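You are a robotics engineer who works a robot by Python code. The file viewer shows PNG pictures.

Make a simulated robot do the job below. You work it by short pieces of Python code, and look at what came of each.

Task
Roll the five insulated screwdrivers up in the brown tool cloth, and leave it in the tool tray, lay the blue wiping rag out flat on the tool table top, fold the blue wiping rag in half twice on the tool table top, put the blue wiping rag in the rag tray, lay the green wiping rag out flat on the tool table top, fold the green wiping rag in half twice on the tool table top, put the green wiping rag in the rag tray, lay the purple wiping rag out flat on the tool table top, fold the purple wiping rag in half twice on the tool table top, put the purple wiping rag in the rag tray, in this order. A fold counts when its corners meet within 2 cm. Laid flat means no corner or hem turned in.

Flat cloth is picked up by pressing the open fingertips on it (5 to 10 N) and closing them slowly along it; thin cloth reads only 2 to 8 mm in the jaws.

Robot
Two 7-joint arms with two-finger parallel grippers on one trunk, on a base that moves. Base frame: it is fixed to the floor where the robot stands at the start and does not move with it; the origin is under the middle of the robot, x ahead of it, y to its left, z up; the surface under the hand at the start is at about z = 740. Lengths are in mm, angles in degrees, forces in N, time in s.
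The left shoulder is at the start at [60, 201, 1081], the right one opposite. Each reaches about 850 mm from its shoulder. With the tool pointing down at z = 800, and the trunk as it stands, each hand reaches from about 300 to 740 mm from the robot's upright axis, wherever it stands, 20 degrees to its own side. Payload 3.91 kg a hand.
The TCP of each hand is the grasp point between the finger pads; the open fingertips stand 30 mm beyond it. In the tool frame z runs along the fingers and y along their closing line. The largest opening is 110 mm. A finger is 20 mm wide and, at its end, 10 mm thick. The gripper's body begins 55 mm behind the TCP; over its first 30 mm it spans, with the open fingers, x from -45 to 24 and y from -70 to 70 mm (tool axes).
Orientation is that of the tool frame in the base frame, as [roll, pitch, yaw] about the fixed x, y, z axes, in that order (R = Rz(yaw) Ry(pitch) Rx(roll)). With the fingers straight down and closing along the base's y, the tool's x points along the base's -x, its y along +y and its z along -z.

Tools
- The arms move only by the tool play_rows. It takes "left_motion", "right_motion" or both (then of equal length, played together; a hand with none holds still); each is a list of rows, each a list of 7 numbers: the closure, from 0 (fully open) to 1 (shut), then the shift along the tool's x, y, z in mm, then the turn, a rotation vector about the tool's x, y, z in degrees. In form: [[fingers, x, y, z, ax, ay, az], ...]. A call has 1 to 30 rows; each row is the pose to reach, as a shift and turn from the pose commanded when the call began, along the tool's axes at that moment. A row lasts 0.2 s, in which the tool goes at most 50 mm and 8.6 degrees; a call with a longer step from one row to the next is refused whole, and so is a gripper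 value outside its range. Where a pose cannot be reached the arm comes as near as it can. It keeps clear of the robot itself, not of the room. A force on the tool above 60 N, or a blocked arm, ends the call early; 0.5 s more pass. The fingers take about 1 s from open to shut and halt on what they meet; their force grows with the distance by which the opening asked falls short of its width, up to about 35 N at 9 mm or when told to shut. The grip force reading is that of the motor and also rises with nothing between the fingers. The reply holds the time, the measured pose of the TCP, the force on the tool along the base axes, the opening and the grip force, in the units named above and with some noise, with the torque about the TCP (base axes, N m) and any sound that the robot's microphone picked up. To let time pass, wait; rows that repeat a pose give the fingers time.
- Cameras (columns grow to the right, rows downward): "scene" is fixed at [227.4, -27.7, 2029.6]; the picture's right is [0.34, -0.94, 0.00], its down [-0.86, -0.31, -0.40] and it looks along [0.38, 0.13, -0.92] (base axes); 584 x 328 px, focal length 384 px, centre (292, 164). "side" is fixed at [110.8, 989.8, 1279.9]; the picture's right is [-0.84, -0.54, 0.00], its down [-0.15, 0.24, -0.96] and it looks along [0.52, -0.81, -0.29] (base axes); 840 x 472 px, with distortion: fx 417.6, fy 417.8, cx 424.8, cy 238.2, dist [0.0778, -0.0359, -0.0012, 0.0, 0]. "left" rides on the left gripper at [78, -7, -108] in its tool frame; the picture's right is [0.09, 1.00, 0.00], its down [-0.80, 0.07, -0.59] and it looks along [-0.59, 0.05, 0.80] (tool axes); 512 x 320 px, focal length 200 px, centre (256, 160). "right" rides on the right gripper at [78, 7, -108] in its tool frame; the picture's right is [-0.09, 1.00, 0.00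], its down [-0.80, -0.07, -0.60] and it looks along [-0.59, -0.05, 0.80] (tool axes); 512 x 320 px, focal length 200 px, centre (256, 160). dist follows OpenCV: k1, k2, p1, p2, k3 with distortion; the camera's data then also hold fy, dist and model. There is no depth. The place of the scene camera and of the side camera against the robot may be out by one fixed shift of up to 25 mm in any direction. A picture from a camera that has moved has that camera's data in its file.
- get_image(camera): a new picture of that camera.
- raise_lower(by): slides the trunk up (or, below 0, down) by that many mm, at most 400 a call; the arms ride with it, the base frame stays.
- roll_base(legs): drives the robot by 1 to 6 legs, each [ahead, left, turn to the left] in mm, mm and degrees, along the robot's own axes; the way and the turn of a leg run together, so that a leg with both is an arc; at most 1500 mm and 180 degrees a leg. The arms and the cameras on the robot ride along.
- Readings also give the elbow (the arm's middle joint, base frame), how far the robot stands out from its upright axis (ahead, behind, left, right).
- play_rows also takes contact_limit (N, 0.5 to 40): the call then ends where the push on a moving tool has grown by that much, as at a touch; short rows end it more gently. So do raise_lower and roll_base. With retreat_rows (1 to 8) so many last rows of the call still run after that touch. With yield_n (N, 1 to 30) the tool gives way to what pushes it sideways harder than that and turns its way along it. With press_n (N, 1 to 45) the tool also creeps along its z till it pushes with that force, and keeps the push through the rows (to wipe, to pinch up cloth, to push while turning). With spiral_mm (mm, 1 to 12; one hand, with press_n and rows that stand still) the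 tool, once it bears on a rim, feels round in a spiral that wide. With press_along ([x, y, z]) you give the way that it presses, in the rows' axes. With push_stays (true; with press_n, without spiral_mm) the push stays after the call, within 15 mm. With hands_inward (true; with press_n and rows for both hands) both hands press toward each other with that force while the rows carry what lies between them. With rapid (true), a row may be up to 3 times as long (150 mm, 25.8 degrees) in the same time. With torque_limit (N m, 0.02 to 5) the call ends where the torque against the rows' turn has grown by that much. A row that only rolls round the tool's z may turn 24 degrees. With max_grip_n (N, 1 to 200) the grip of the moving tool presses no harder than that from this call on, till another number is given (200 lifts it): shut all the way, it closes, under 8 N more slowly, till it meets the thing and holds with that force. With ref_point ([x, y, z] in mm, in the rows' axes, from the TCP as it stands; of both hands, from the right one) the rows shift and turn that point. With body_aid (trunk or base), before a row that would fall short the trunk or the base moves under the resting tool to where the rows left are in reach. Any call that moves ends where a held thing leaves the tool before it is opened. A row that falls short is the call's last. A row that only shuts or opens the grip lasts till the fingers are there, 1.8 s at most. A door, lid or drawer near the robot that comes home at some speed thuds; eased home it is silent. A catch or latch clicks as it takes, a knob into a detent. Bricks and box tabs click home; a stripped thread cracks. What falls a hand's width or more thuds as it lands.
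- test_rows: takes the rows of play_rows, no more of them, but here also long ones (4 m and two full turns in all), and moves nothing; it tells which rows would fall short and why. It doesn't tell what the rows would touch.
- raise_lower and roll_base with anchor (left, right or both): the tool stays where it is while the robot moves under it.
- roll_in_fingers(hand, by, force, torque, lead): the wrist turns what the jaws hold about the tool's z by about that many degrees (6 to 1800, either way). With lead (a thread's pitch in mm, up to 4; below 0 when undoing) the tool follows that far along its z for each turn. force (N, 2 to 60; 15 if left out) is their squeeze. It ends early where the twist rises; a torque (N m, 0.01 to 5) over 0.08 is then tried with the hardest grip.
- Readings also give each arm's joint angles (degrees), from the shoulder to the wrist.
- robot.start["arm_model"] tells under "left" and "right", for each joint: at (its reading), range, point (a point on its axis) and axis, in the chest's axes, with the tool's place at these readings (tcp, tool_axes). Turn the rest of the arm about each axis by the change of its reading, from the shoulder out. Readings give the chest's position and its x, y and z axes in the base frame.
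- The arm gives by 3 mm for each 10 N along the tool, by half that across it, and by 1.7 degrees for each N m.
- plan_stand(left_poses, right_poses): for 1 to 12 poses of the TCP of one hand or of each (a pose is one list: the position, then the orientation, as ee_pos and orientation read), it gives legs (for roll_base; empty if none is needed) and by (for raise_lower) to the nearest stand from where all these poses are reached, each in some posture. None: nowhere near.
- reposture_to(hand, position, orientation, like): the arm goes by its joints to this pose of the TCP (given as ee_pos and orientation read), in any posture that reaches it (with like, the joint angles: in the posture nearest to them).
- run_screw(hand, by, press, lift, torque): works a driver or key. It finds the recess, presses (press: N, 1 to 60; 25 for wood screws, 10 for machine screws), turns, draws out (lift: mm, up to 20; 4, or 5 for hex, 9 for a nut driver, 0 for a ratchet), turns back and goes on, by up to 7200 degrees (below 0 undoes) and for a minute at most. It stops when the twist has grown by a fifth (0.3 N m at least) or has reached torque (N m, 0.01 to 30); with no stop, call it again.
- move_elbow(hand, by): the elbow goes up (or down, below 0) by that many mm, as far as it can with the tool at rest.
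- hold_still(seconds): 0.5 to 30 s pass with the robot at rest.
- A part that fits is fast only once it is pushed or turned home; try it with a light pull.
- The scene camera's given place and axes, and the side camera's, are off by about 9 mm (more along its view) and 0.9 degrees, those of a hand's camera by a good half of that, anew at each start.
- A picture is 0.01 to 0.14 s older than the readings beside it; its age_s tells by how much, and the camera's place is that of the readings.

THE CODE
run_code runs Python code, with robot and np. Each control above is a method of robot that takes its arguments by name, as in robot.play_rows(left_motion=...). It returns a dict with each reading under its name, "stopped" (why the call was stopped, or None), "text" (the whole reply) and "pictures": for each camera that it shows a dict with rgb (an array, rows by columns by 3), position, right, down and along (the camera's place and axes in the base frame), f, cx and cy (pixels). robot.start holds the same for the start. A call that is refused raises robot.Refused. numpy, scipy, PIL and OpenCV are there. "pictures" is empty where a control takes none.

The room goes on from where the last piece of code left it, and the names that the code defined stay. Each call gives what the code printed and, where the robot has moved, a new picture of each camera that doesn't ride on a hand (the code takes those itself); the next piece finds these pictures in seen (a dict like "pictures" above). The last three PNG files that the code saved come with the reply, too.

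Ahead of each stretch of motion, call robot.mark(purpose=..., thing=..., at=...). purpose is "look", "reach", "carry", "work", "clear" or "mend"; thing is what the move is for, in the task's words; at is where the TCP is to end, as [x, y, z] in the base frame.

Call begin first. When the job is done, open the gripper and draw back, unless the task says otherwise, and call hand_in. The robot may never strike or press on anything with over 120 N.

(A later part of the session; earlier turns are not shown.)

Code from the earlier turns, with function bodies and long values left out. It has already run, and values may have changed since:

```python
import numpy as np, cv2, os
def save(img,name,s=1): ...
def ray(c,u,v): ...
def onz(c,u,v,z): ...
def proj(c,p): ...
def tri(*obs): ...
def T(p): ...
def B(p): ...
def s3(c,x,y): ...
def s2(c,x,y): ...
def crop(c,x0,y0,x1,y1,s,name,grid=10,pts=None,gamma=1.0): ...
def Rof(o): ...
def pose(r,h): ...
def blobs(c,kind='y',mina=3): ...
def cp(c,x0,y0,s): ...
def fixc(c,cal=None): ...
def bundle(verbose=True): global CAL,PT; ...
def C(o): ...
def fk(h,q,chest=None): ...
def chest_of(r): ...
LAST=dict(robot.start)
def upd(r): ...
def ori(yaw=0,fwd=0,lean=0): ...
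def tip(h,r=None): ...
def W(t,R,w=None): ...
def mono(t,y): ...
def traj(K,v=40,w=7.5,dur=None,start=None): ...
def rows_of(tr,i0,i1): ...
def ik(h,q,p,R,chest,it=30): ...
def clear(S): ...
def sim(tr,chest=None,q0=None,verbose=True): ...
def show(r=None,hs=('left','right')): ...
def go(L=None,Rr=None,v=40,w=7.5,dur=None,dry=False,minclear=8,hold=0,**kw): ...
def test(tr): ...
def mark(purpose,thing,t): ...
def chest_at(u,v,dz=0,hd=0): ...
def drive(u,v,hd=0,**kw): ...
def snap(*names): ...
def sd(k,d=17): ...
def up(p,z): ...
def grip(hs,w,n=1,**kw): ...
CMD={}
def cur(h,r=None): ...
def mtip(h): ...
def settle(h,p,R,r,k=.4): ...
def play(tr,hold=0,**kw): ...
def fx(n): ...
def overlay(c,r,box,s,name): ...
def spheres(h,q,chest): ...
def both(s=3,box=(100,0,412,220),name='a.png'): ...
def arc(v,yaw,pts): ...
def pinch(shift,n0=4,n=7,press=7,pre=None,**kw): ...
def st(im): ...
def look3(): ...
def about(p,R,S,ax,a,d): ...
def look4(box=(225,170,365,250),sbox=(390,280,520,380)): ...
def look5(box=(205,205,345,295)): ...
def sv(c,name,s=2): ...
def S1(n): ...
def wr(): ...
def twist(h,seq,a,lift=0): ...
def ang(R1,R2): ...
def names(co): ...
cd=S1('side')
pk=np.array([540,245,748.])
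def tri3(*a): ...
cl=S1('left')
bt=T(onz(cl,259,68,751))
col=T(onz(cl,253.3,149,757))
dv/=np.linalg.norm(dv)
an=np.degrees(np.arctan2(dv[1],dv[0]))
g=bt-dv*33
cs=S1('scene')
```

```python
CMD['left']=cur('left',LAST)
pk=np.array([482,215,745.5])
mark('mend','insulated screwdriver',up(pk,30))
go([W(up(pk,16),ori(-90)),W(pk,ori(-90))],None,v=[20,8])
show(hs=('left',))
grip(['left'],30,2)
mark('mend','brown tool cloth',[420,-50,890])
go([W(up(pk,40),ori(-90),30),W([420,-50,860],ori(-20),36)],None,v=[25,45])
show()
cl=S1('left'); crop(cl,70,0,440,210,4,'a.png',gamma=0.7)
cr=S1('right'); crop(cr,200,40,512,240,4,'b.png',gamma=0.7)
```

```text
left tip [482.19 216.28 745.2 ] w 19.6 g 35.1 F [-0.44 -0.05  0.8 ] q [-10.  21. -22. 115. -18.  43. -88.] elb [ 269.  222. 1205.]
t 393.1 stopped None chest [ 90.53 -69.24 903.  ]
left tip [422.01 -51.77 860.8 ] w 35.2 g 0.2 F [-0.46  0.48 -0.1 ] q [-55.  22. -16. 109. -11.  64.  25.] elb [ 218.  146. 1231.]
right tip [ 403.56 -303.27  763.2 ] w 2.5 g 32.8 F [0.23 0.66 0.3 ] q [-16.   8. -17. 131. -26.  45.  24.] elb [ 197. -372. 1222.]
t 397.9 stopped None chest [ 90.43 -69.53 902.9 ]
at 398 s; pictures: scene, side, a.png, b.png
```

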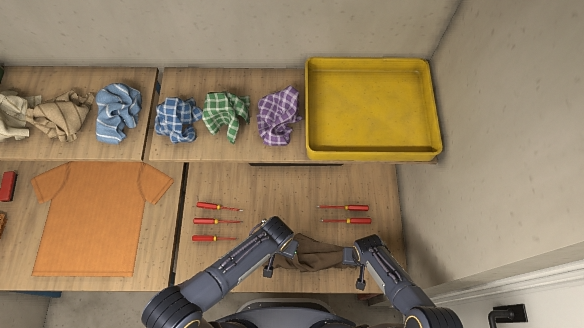

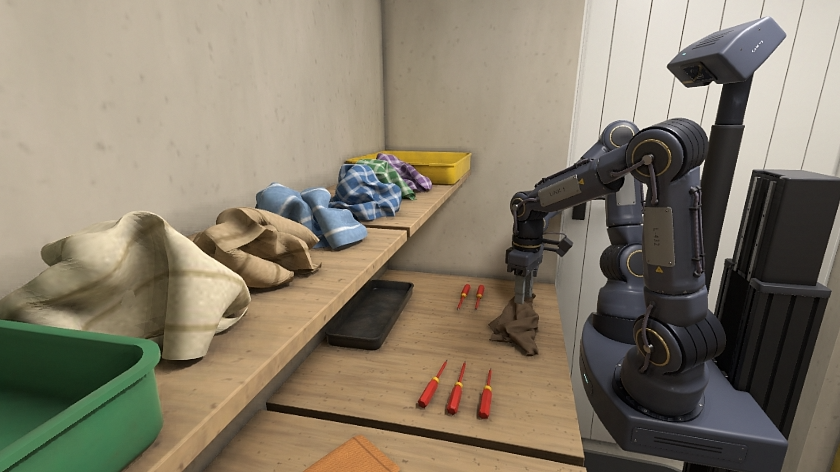

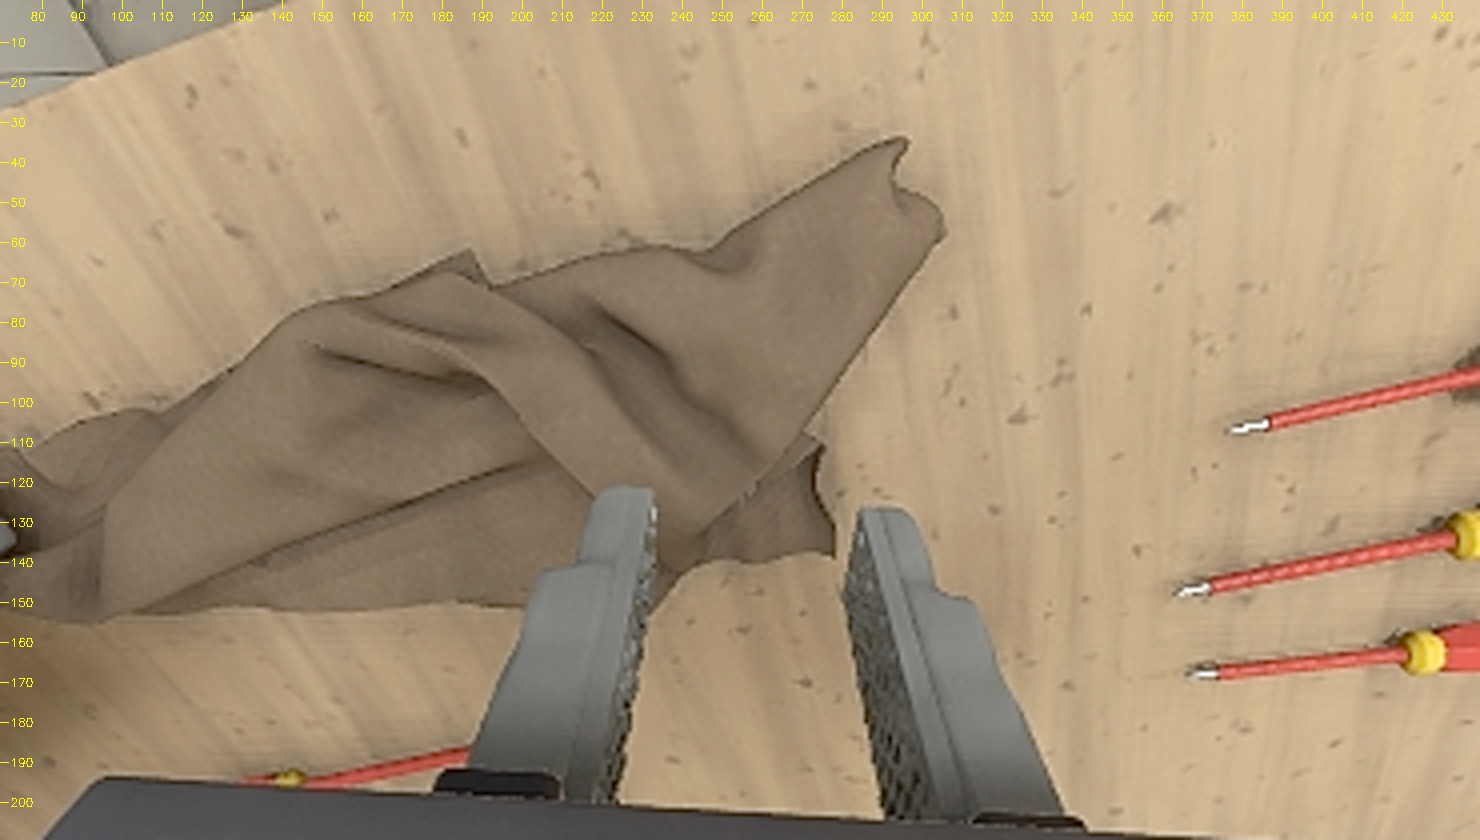

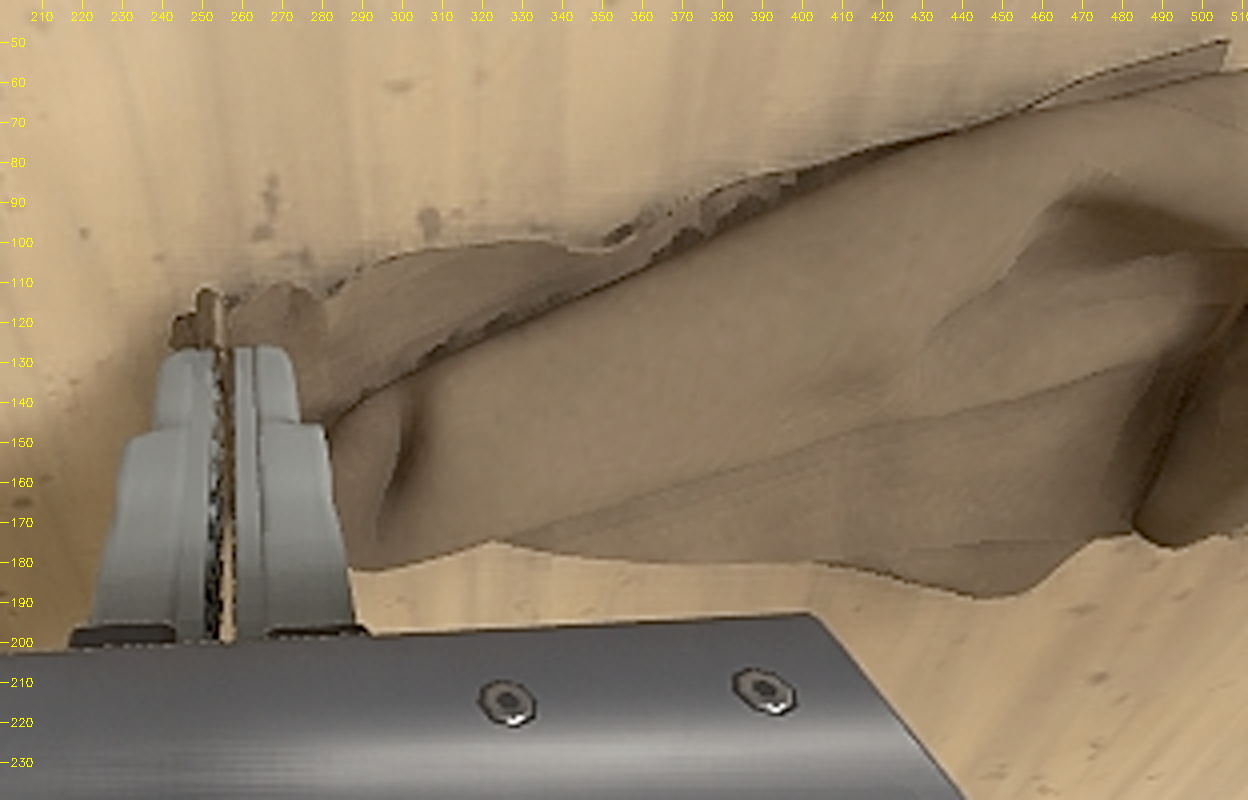

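```python
for x,y in [(187,62),(165,72),(192,71),(140,78),(296,34),(278,138),(205,80),(230,110)]: print((x,y),T(onz(cl,x,y,742)))
for x,y in [(506,49),(460,65),(400,83),(350,102)]: print((x,y),T(onz(cr,x,y,742)))
crop(cl,130,40,250,130,10,'a.png',gamma=0.6)
```

```text
(187, 62) [ 374.11 -120.59  742.  ]
(165, 72) [ 377.27 -150.06  742.  ]
(192, 71) [ 384.27 -119.31  742.  ]
(140, 78) [ 375.71 -182.    742.  ]
(296, 34) [378.77   2.11 742.  ]
(278, 138) [497.33 -40.2  742.  ]
(205, 80) [ 397.37 -108.78  742.  ]
(230, 110) [440.32 -92.43 742.  ]
(506, 49) [ 372.88 -124.27  742.  ]
(460, 65) [ 378.58 -151.07  742.  ]
(400, 83) [ 384.57 -190.27  742.  ]
(350, 102) [ 393.37 -225.84  742.  ]
at 398 s; pictures: a.png
```

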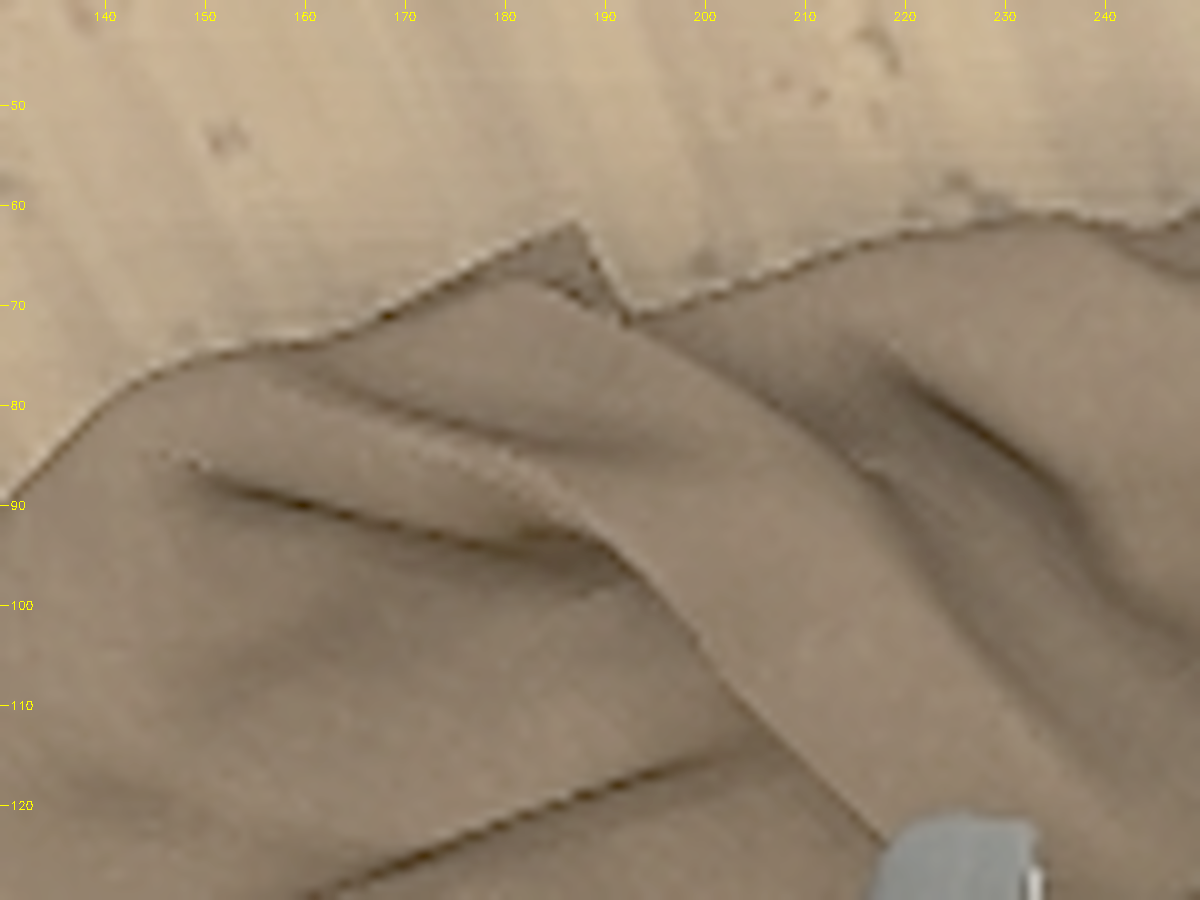

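```python
CMD['right']=cur('right',LAST)
tr_=tip('right')
KL=[W([352,-135,790],ori(-8),14),W([352,-144,746],ori(-8),12),W([418,-140,746],ori(-8),14),W([420,-140,746.5],ori(-8),36),W([392,-144,747],ori(-8),34)]
KR=[W(tr_,ori(-5,0,14))]*5
go(KL,KR,v=[40,20,14,14,14],dry=True)
```

```text
 sim left rows 15 clear (86, 'body-table', 7) ikerr 0.3 q [-60.  42. -13. 109.  -6.  45.  45.] elbow [ 262.   32. 1204.]
 sim right rows 15 clear (57, 'fore-wallR', 4) ikerr 0.0 q [ -5.   7. -19. 129.  -5.  44.  -4.] elbow [ 191. -383. 1218.]
 arms (30, 'body/body', 14)
at 398 s; pictures: none, as the robot has not moved
```

```python
KL=[W([362,-138,790],ori(-8,-15),14),W([358,-144,748],ori(-8,-15),12),W([416,-141,746.5],ori(-8,-3),14),W([420,-141,746.5],ori(-8),36),W([393,-145,748],ori(-8),34)]
mark('mend','brown tool cloth',[393,-145,778])
go(KL,KR,v=[40,18,14,14,14])
show()
cl=S1('left'); crop(cl,130,40,390,210,5,'a.png',gamma=0.7)
```

```text
left tip [ 394.01 -145.21  748.1 ] w 32.1 g 0.0 F [-0.91  0.43  0.3 ] q [-64.  43. -18. 109.  -1.  45.  42.] elb [ 257.   25. 1204.]
right tip [ 404.72 -301.7   763.5 ] w 2.5 g 32.9 F [-0.46 -0.69 -0.3 ] q [ -5.   6. -19. 129.  -5.  44.  -4.] elb [ 188. -385. 1217.]
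t 401.3 stopped None chest [ 91.2  -70.33 902.1 ]
at 401 s; pictures: scene, side, a.png
```

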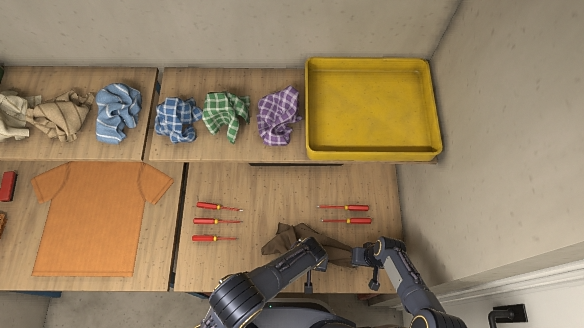

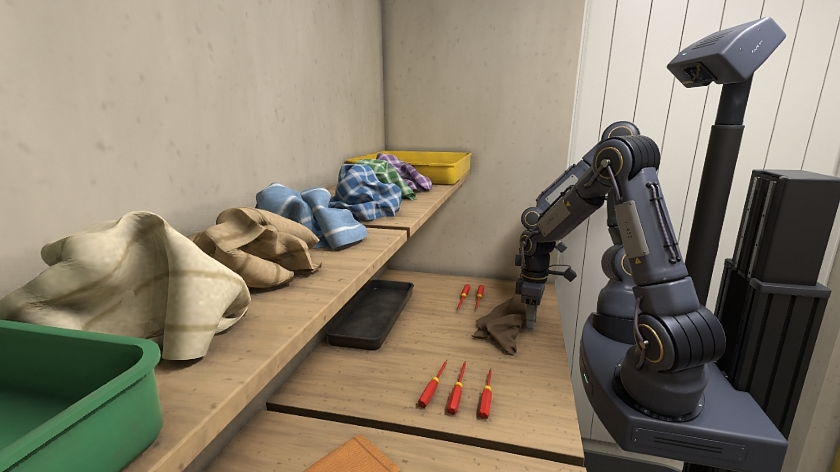

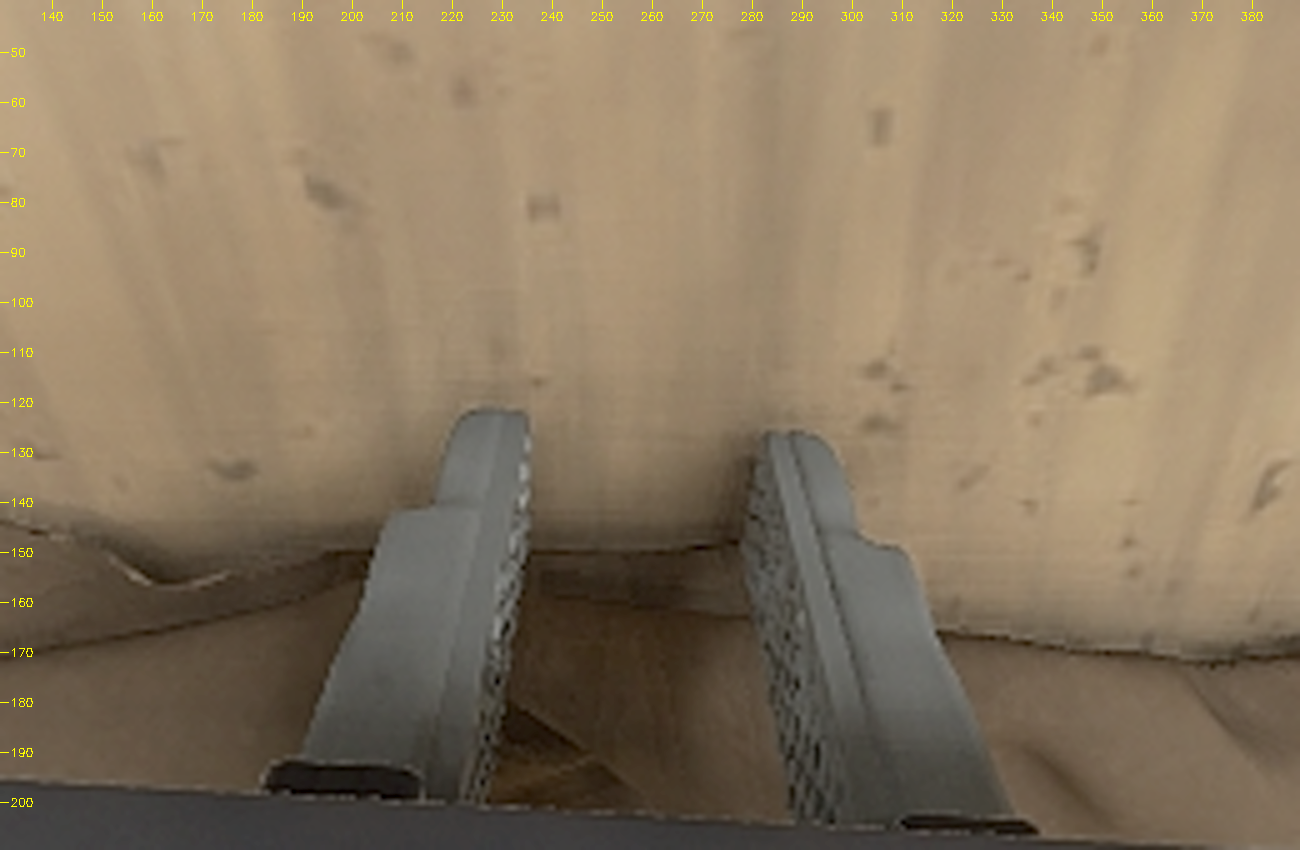

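```python
CMD['left']=cur('left',LAST); CMD['right']=cur('right',LAST)
Rl=ori(-90,0,-50)
KL=[W([388,-120,800],ori(-15),40),W([420,-10,880],ori(-55,0,-20),50),W([440,30,900],Rl,50),W([440,30,900],Rl,50)]
KR=[W([408,-298,775],ori(-5,0,12)),W([420,-260,850],ori(-3,0,10)),W([435,-190,990],ori(0,0,15)),W([440,-160,1075],ori(0,0,25))]
go(KL,KR,v=40,dry=True)
mark('mend','brown tool cloth',[440,-170,1105])
go(KL,KR,v=40)
show()
cl=S1('left'); cd=S1('side'); cs=S1('scene')
crop(cl,100,0,420,220,4,'a.png',gamma=0.7)
crop(cd,440,170,600,370,6,'b.png',gamma=0.7)
```

```text
sim left rows 19 clear (88, 'body-table', 0) ikerr 0.3 q [ -21.    6.  -27.  118.   36.   66. -114.] elbow [ 180.  235. 1221.]
 sim right rows 19 clear (57, 'fore-wallR', 0) ikerr 0.2 q [-27.   2.  -1.  84.   4.  92.  27.] elbow [ 162. -383. 1220.]
 arms (27, 'body/body', 0)
left tip [438.92  31.28 897.22] w 49.7 g 0.0 F [-0.49  0.71 -0.2 ] q [ -20.    6.  -25.  118.   36.   65. -114.] elb [ 179.  238. 1225.]
right tip [ 437.29 -159.78 1072.87] w 2.5 g 32.3 F [ 0.3  -0.64 -1.  ] q [-26.   1.   1.  85.   4.  92.  27.] elb [ 158. -386. 1220.]
t 405.6 stopped None chest [ 91.18 -69.79 902.  ]
at 407 s; pictures: scene, side, a.png, b.png
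```

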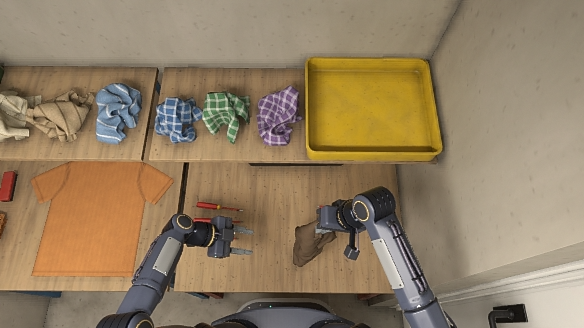

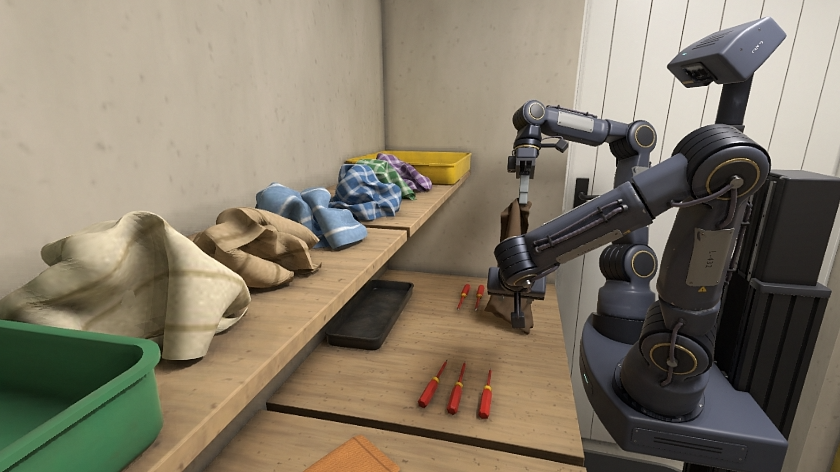

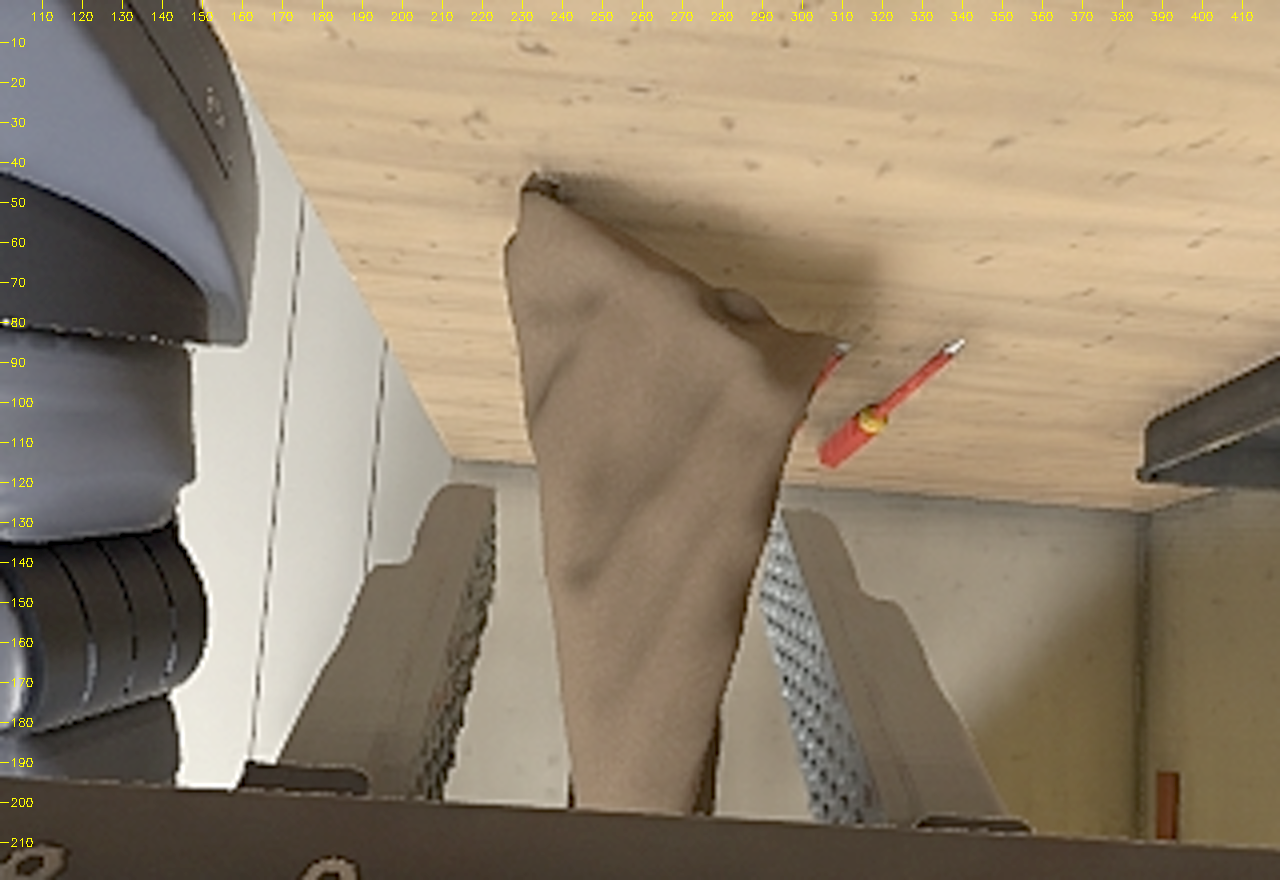

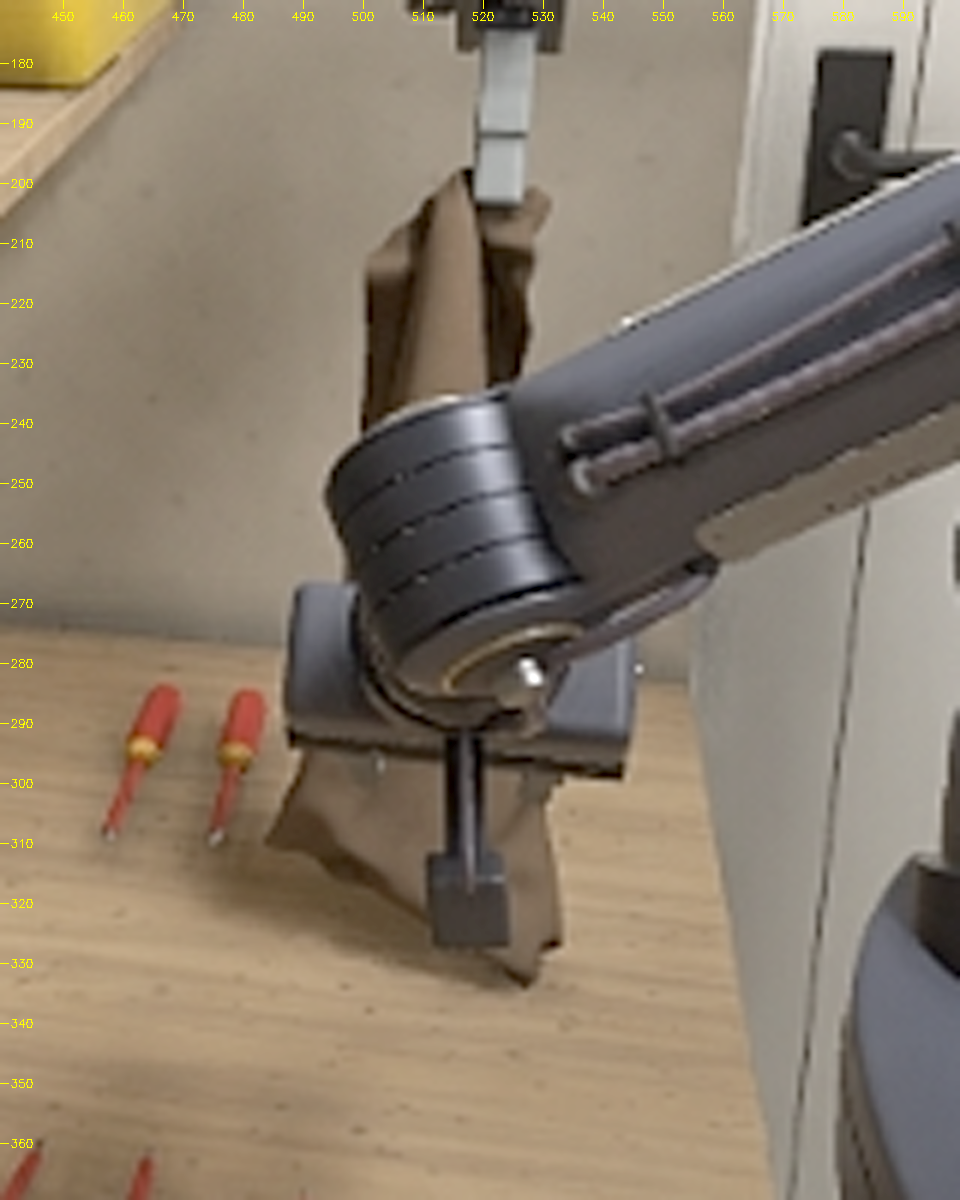

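```python
cr=S1('right')
crop(cr,150,40,380,210,6,'a.png',gamma=0.6)
crop(cs,275,200,375,280,12,'b.png',gamma=0.7)
```

```text
at 408 s; pictures: a.png, b.png
```

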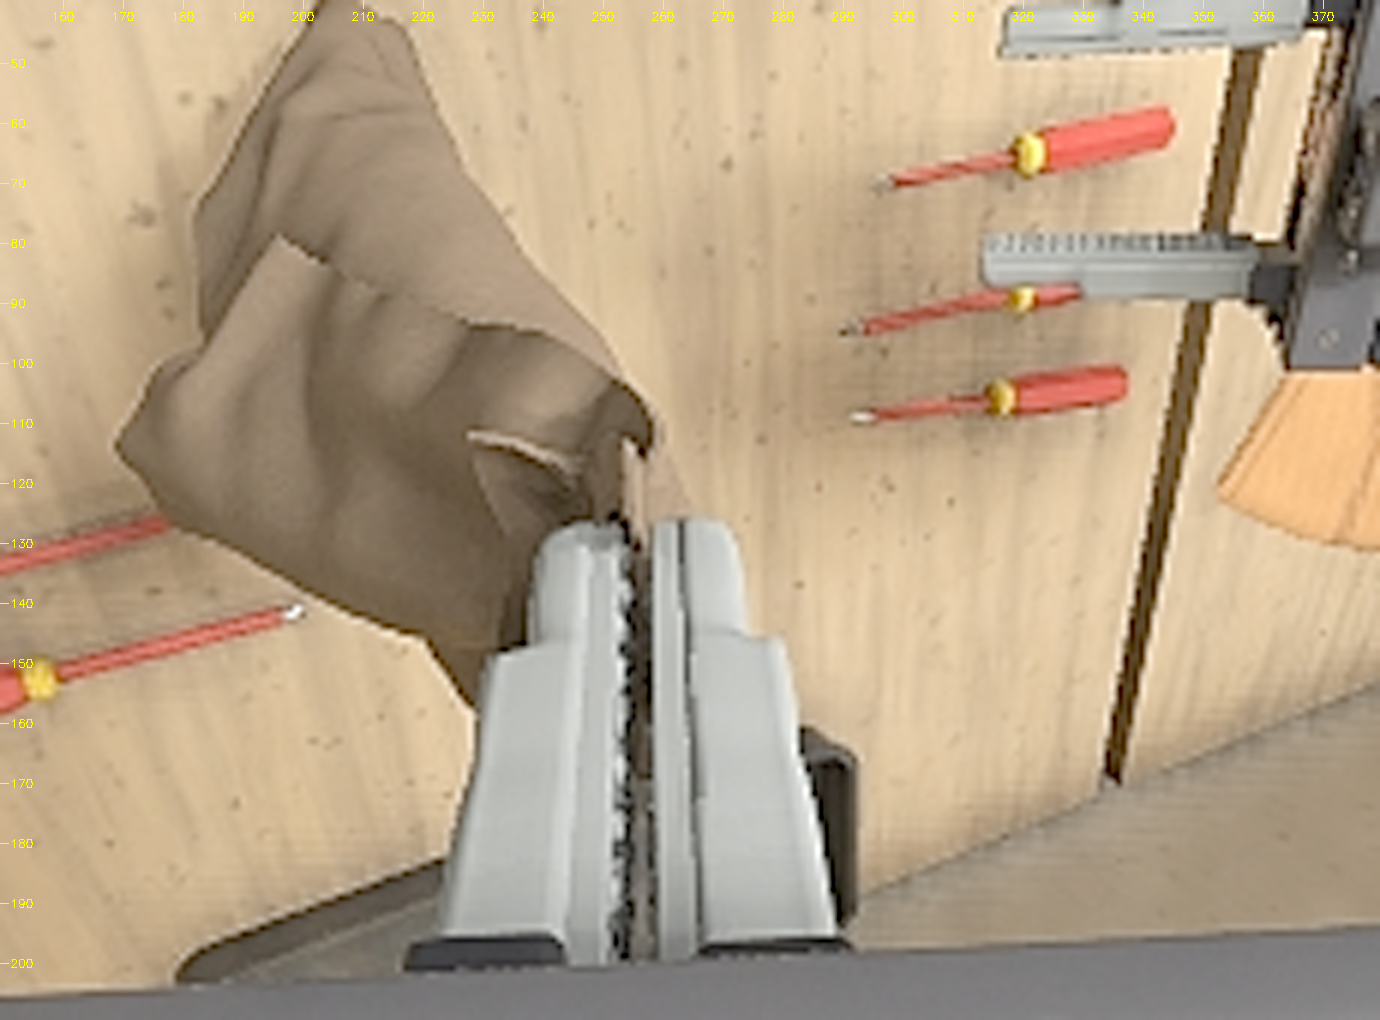

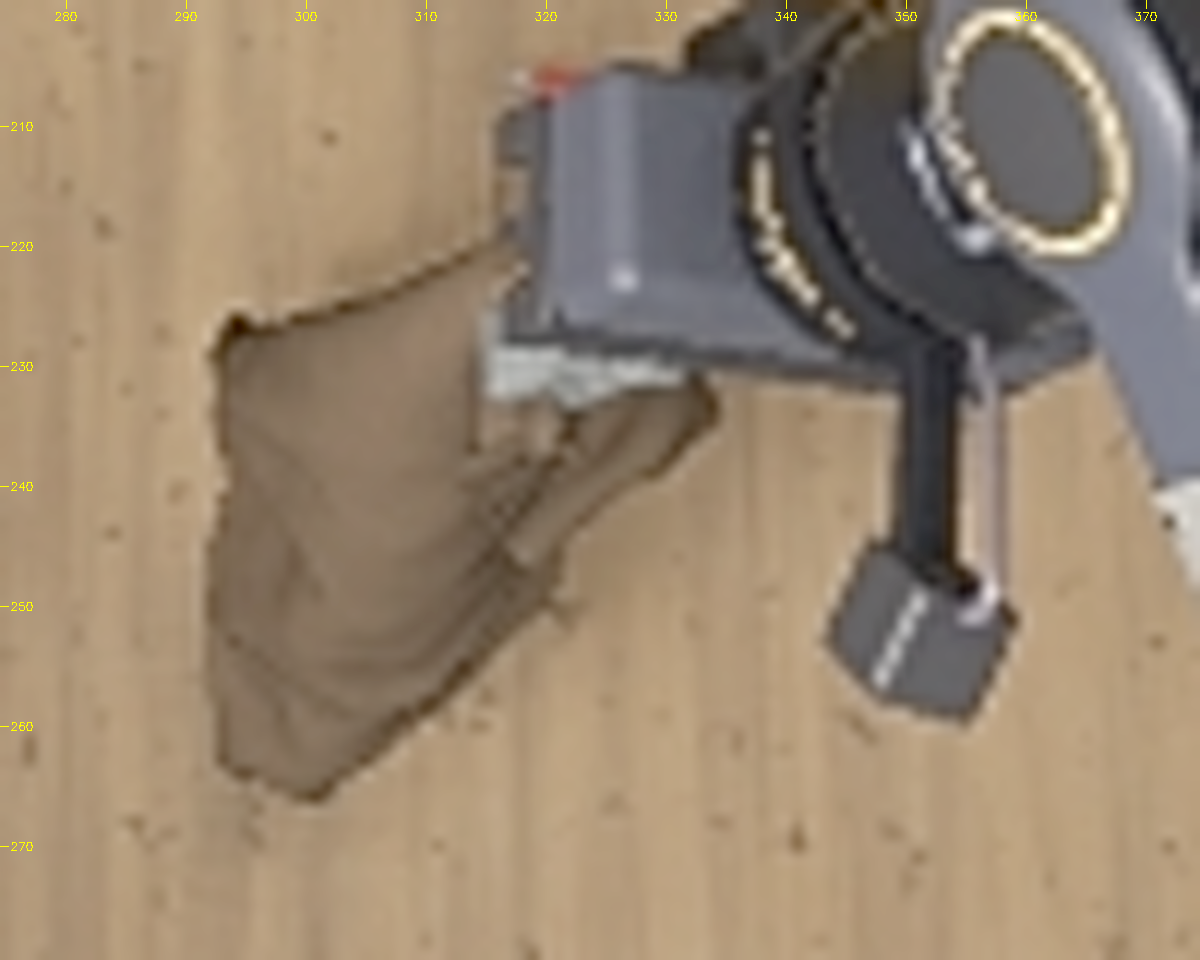

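```python
print(tri((cr,196,78),(cs,319,247)), tri3((cr,196,78),(cs,319,247)))
KR=[W([440,-160,1105],ori(-40,8,15)),W([440,-160,1120],ori(-85,15,8))]
go(None,KR,v=30,w=7,dry=True)
mark('mend','brown tool cloth',[432,-164,1150])
go(None,KR,v=30,w=7,hold=4)
show()
cl=S1('left'); cd=S1('side'); cs=S1('scene'); cr=S1('right')
crop(cl,130,20,390,220,5,'a.png',gamma=0.7)
crop(cr,150,40,380,210,5,'b.png',gamma=0.6)
crop(cs,255,190,375,280,9,'c.png',gamma=0.7)
```

```text
(array([455.21, -19.95, 903.94]), [2.1, 2.1]) [ 422.2  -171.34  903.94]
 sim right rows 14 clear (93, 'fore-wallR', 0) ikerr 0.2 q [-37.   2.   8.  78. -19.  97. 124.] elbow [ 163. -380. 1221.]
 arms (271, 'upper/upper', 14)
left tip [438.8   31.22 897.22] w 49.7 g 0.0 F [0.35 0.09 0.1 ] q [ -20.    6.  -25.  118.   36.   65. -114.] elb [ 179.  238. 1225.]
right tip [ 439.5  -160.   1121.55] w 2.3 g 32.4 F [-0.67 -0.08 -0.6 ] q [-36.   2.   9.  78. -19.  97. 123.] elb [ 165. -378. 1220.]
t 411.6 stopped None chest [ 91.18 -69.79 902.1 ]
at 414 s; pictures: scene, side, a.png, b.png, c.png
```

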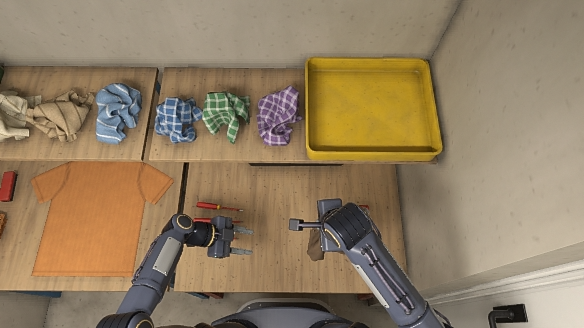

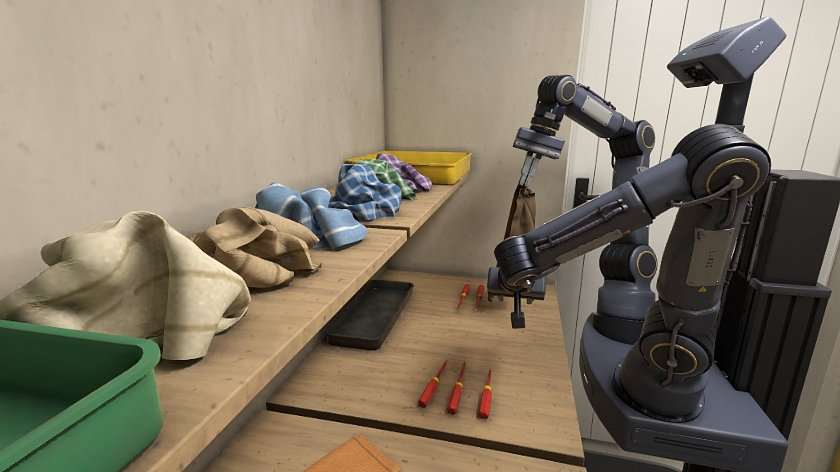

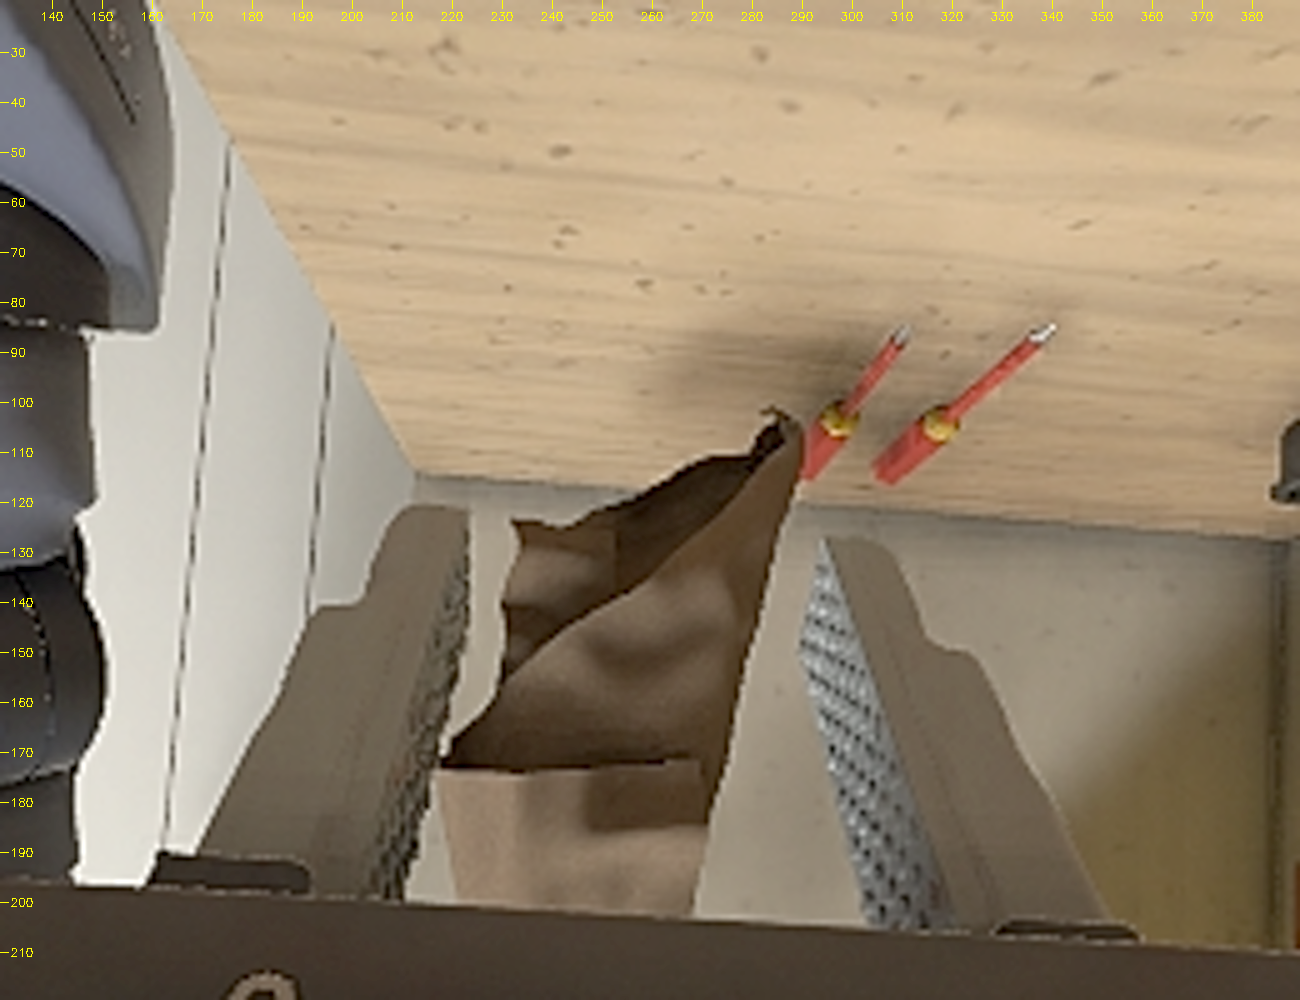

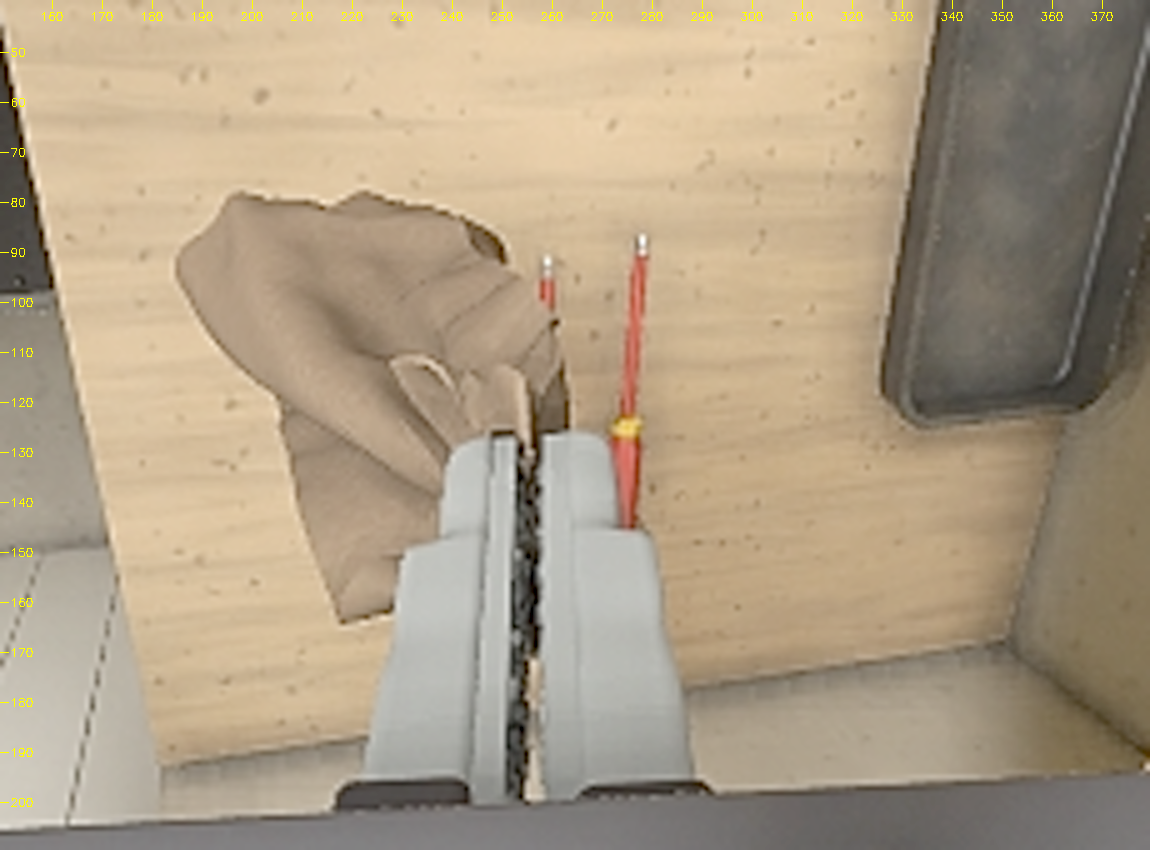

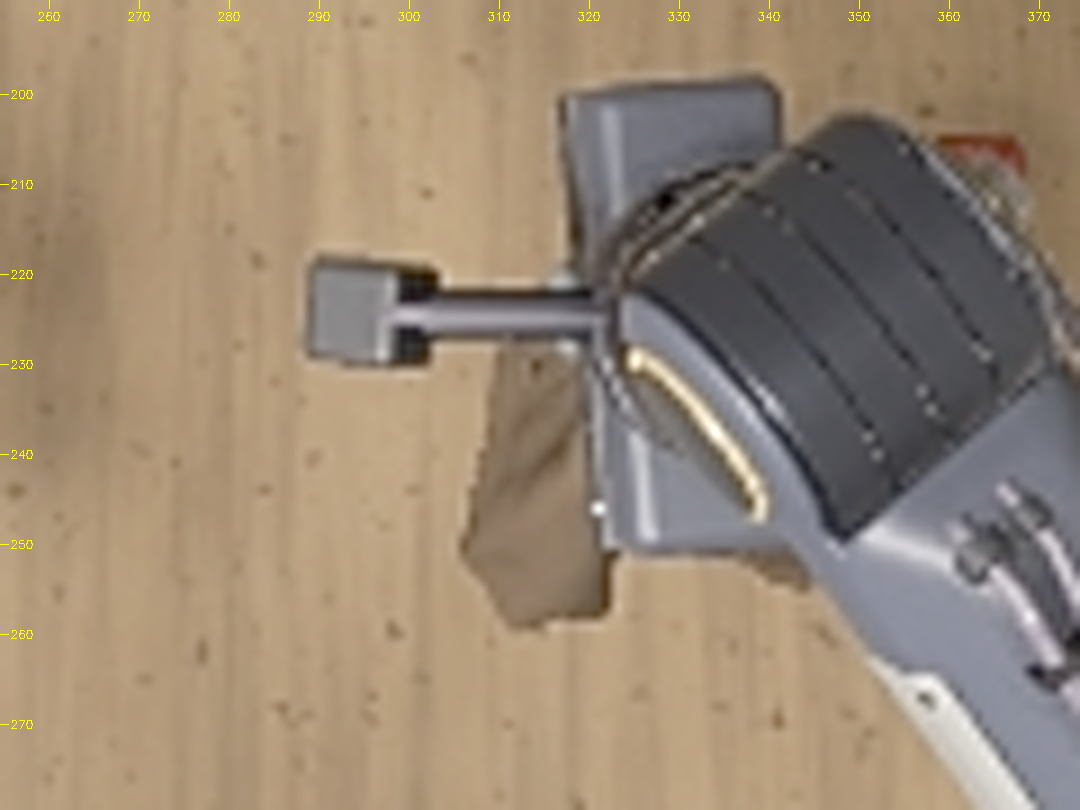

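```python
for pa,pb in [((269,171.5),(243,83)),((269,171.5),(250,90)),((217,173),(196,78)),((217,173),(185,92)),((232,123),(218,164))]:
    print(tri3((cl,*pa),(cr,*pb)),tri((cl,*pa),(cr,*pb))[1])
KR=[W([440,-160,1122],ori(-40,8,12)),W([440,-160,1122],ori(5,0,15))]
mark('mend','brown tool cloth',[440,-168,1151])
go(None,KR,v=30,w=7,hold=4)
show()
cl=S1('left'); cd=S1('side'); cs=S1('scene'); cr=S1('right')
crop(cl,130,20,390,220,5,'a.png',gamma=0.7)
crop(cr,150,40,380,210,5,'b.png',gamma=0.6)
crop(cs,255,190,375,280,9,'c.png',gamma=0.7)
```

```text
[ 471.18 -142.37  919.3 ] [0.2, 0.2]
[ 477.53 -153.95  920.22] [5.2, 5.2]
[ 394.29 -132.03  926.83] [4.1, 4.1]
[ 383.55 -152.41  927.14] [3.8, 3.8]
[ 408.05 -352.2   795.84] [18.1, 18.1]
left tip [438.8   31.22 897.22] w 49.7 g 0.0 F [ 0.15 -0.48 -0.7 ] q [ -20.    6.  -25.  118.   36.   65. -114.] elb [ 179.  238. 1225.]
right tip [ 440.15 -160.15 1121.8 ] w 2.2 g 32.8 F [ 1.09 -0.81 -0.3 ] q [-26.   8.   9.  70.  -6. 106.  30.] elb [ 196. -365. 1224.]
t 418.4 stopped None chest [ 91.18 -69.79 902.1 ]
at 420 s; pictures: scene, side, a.png, b.png, c.png
```

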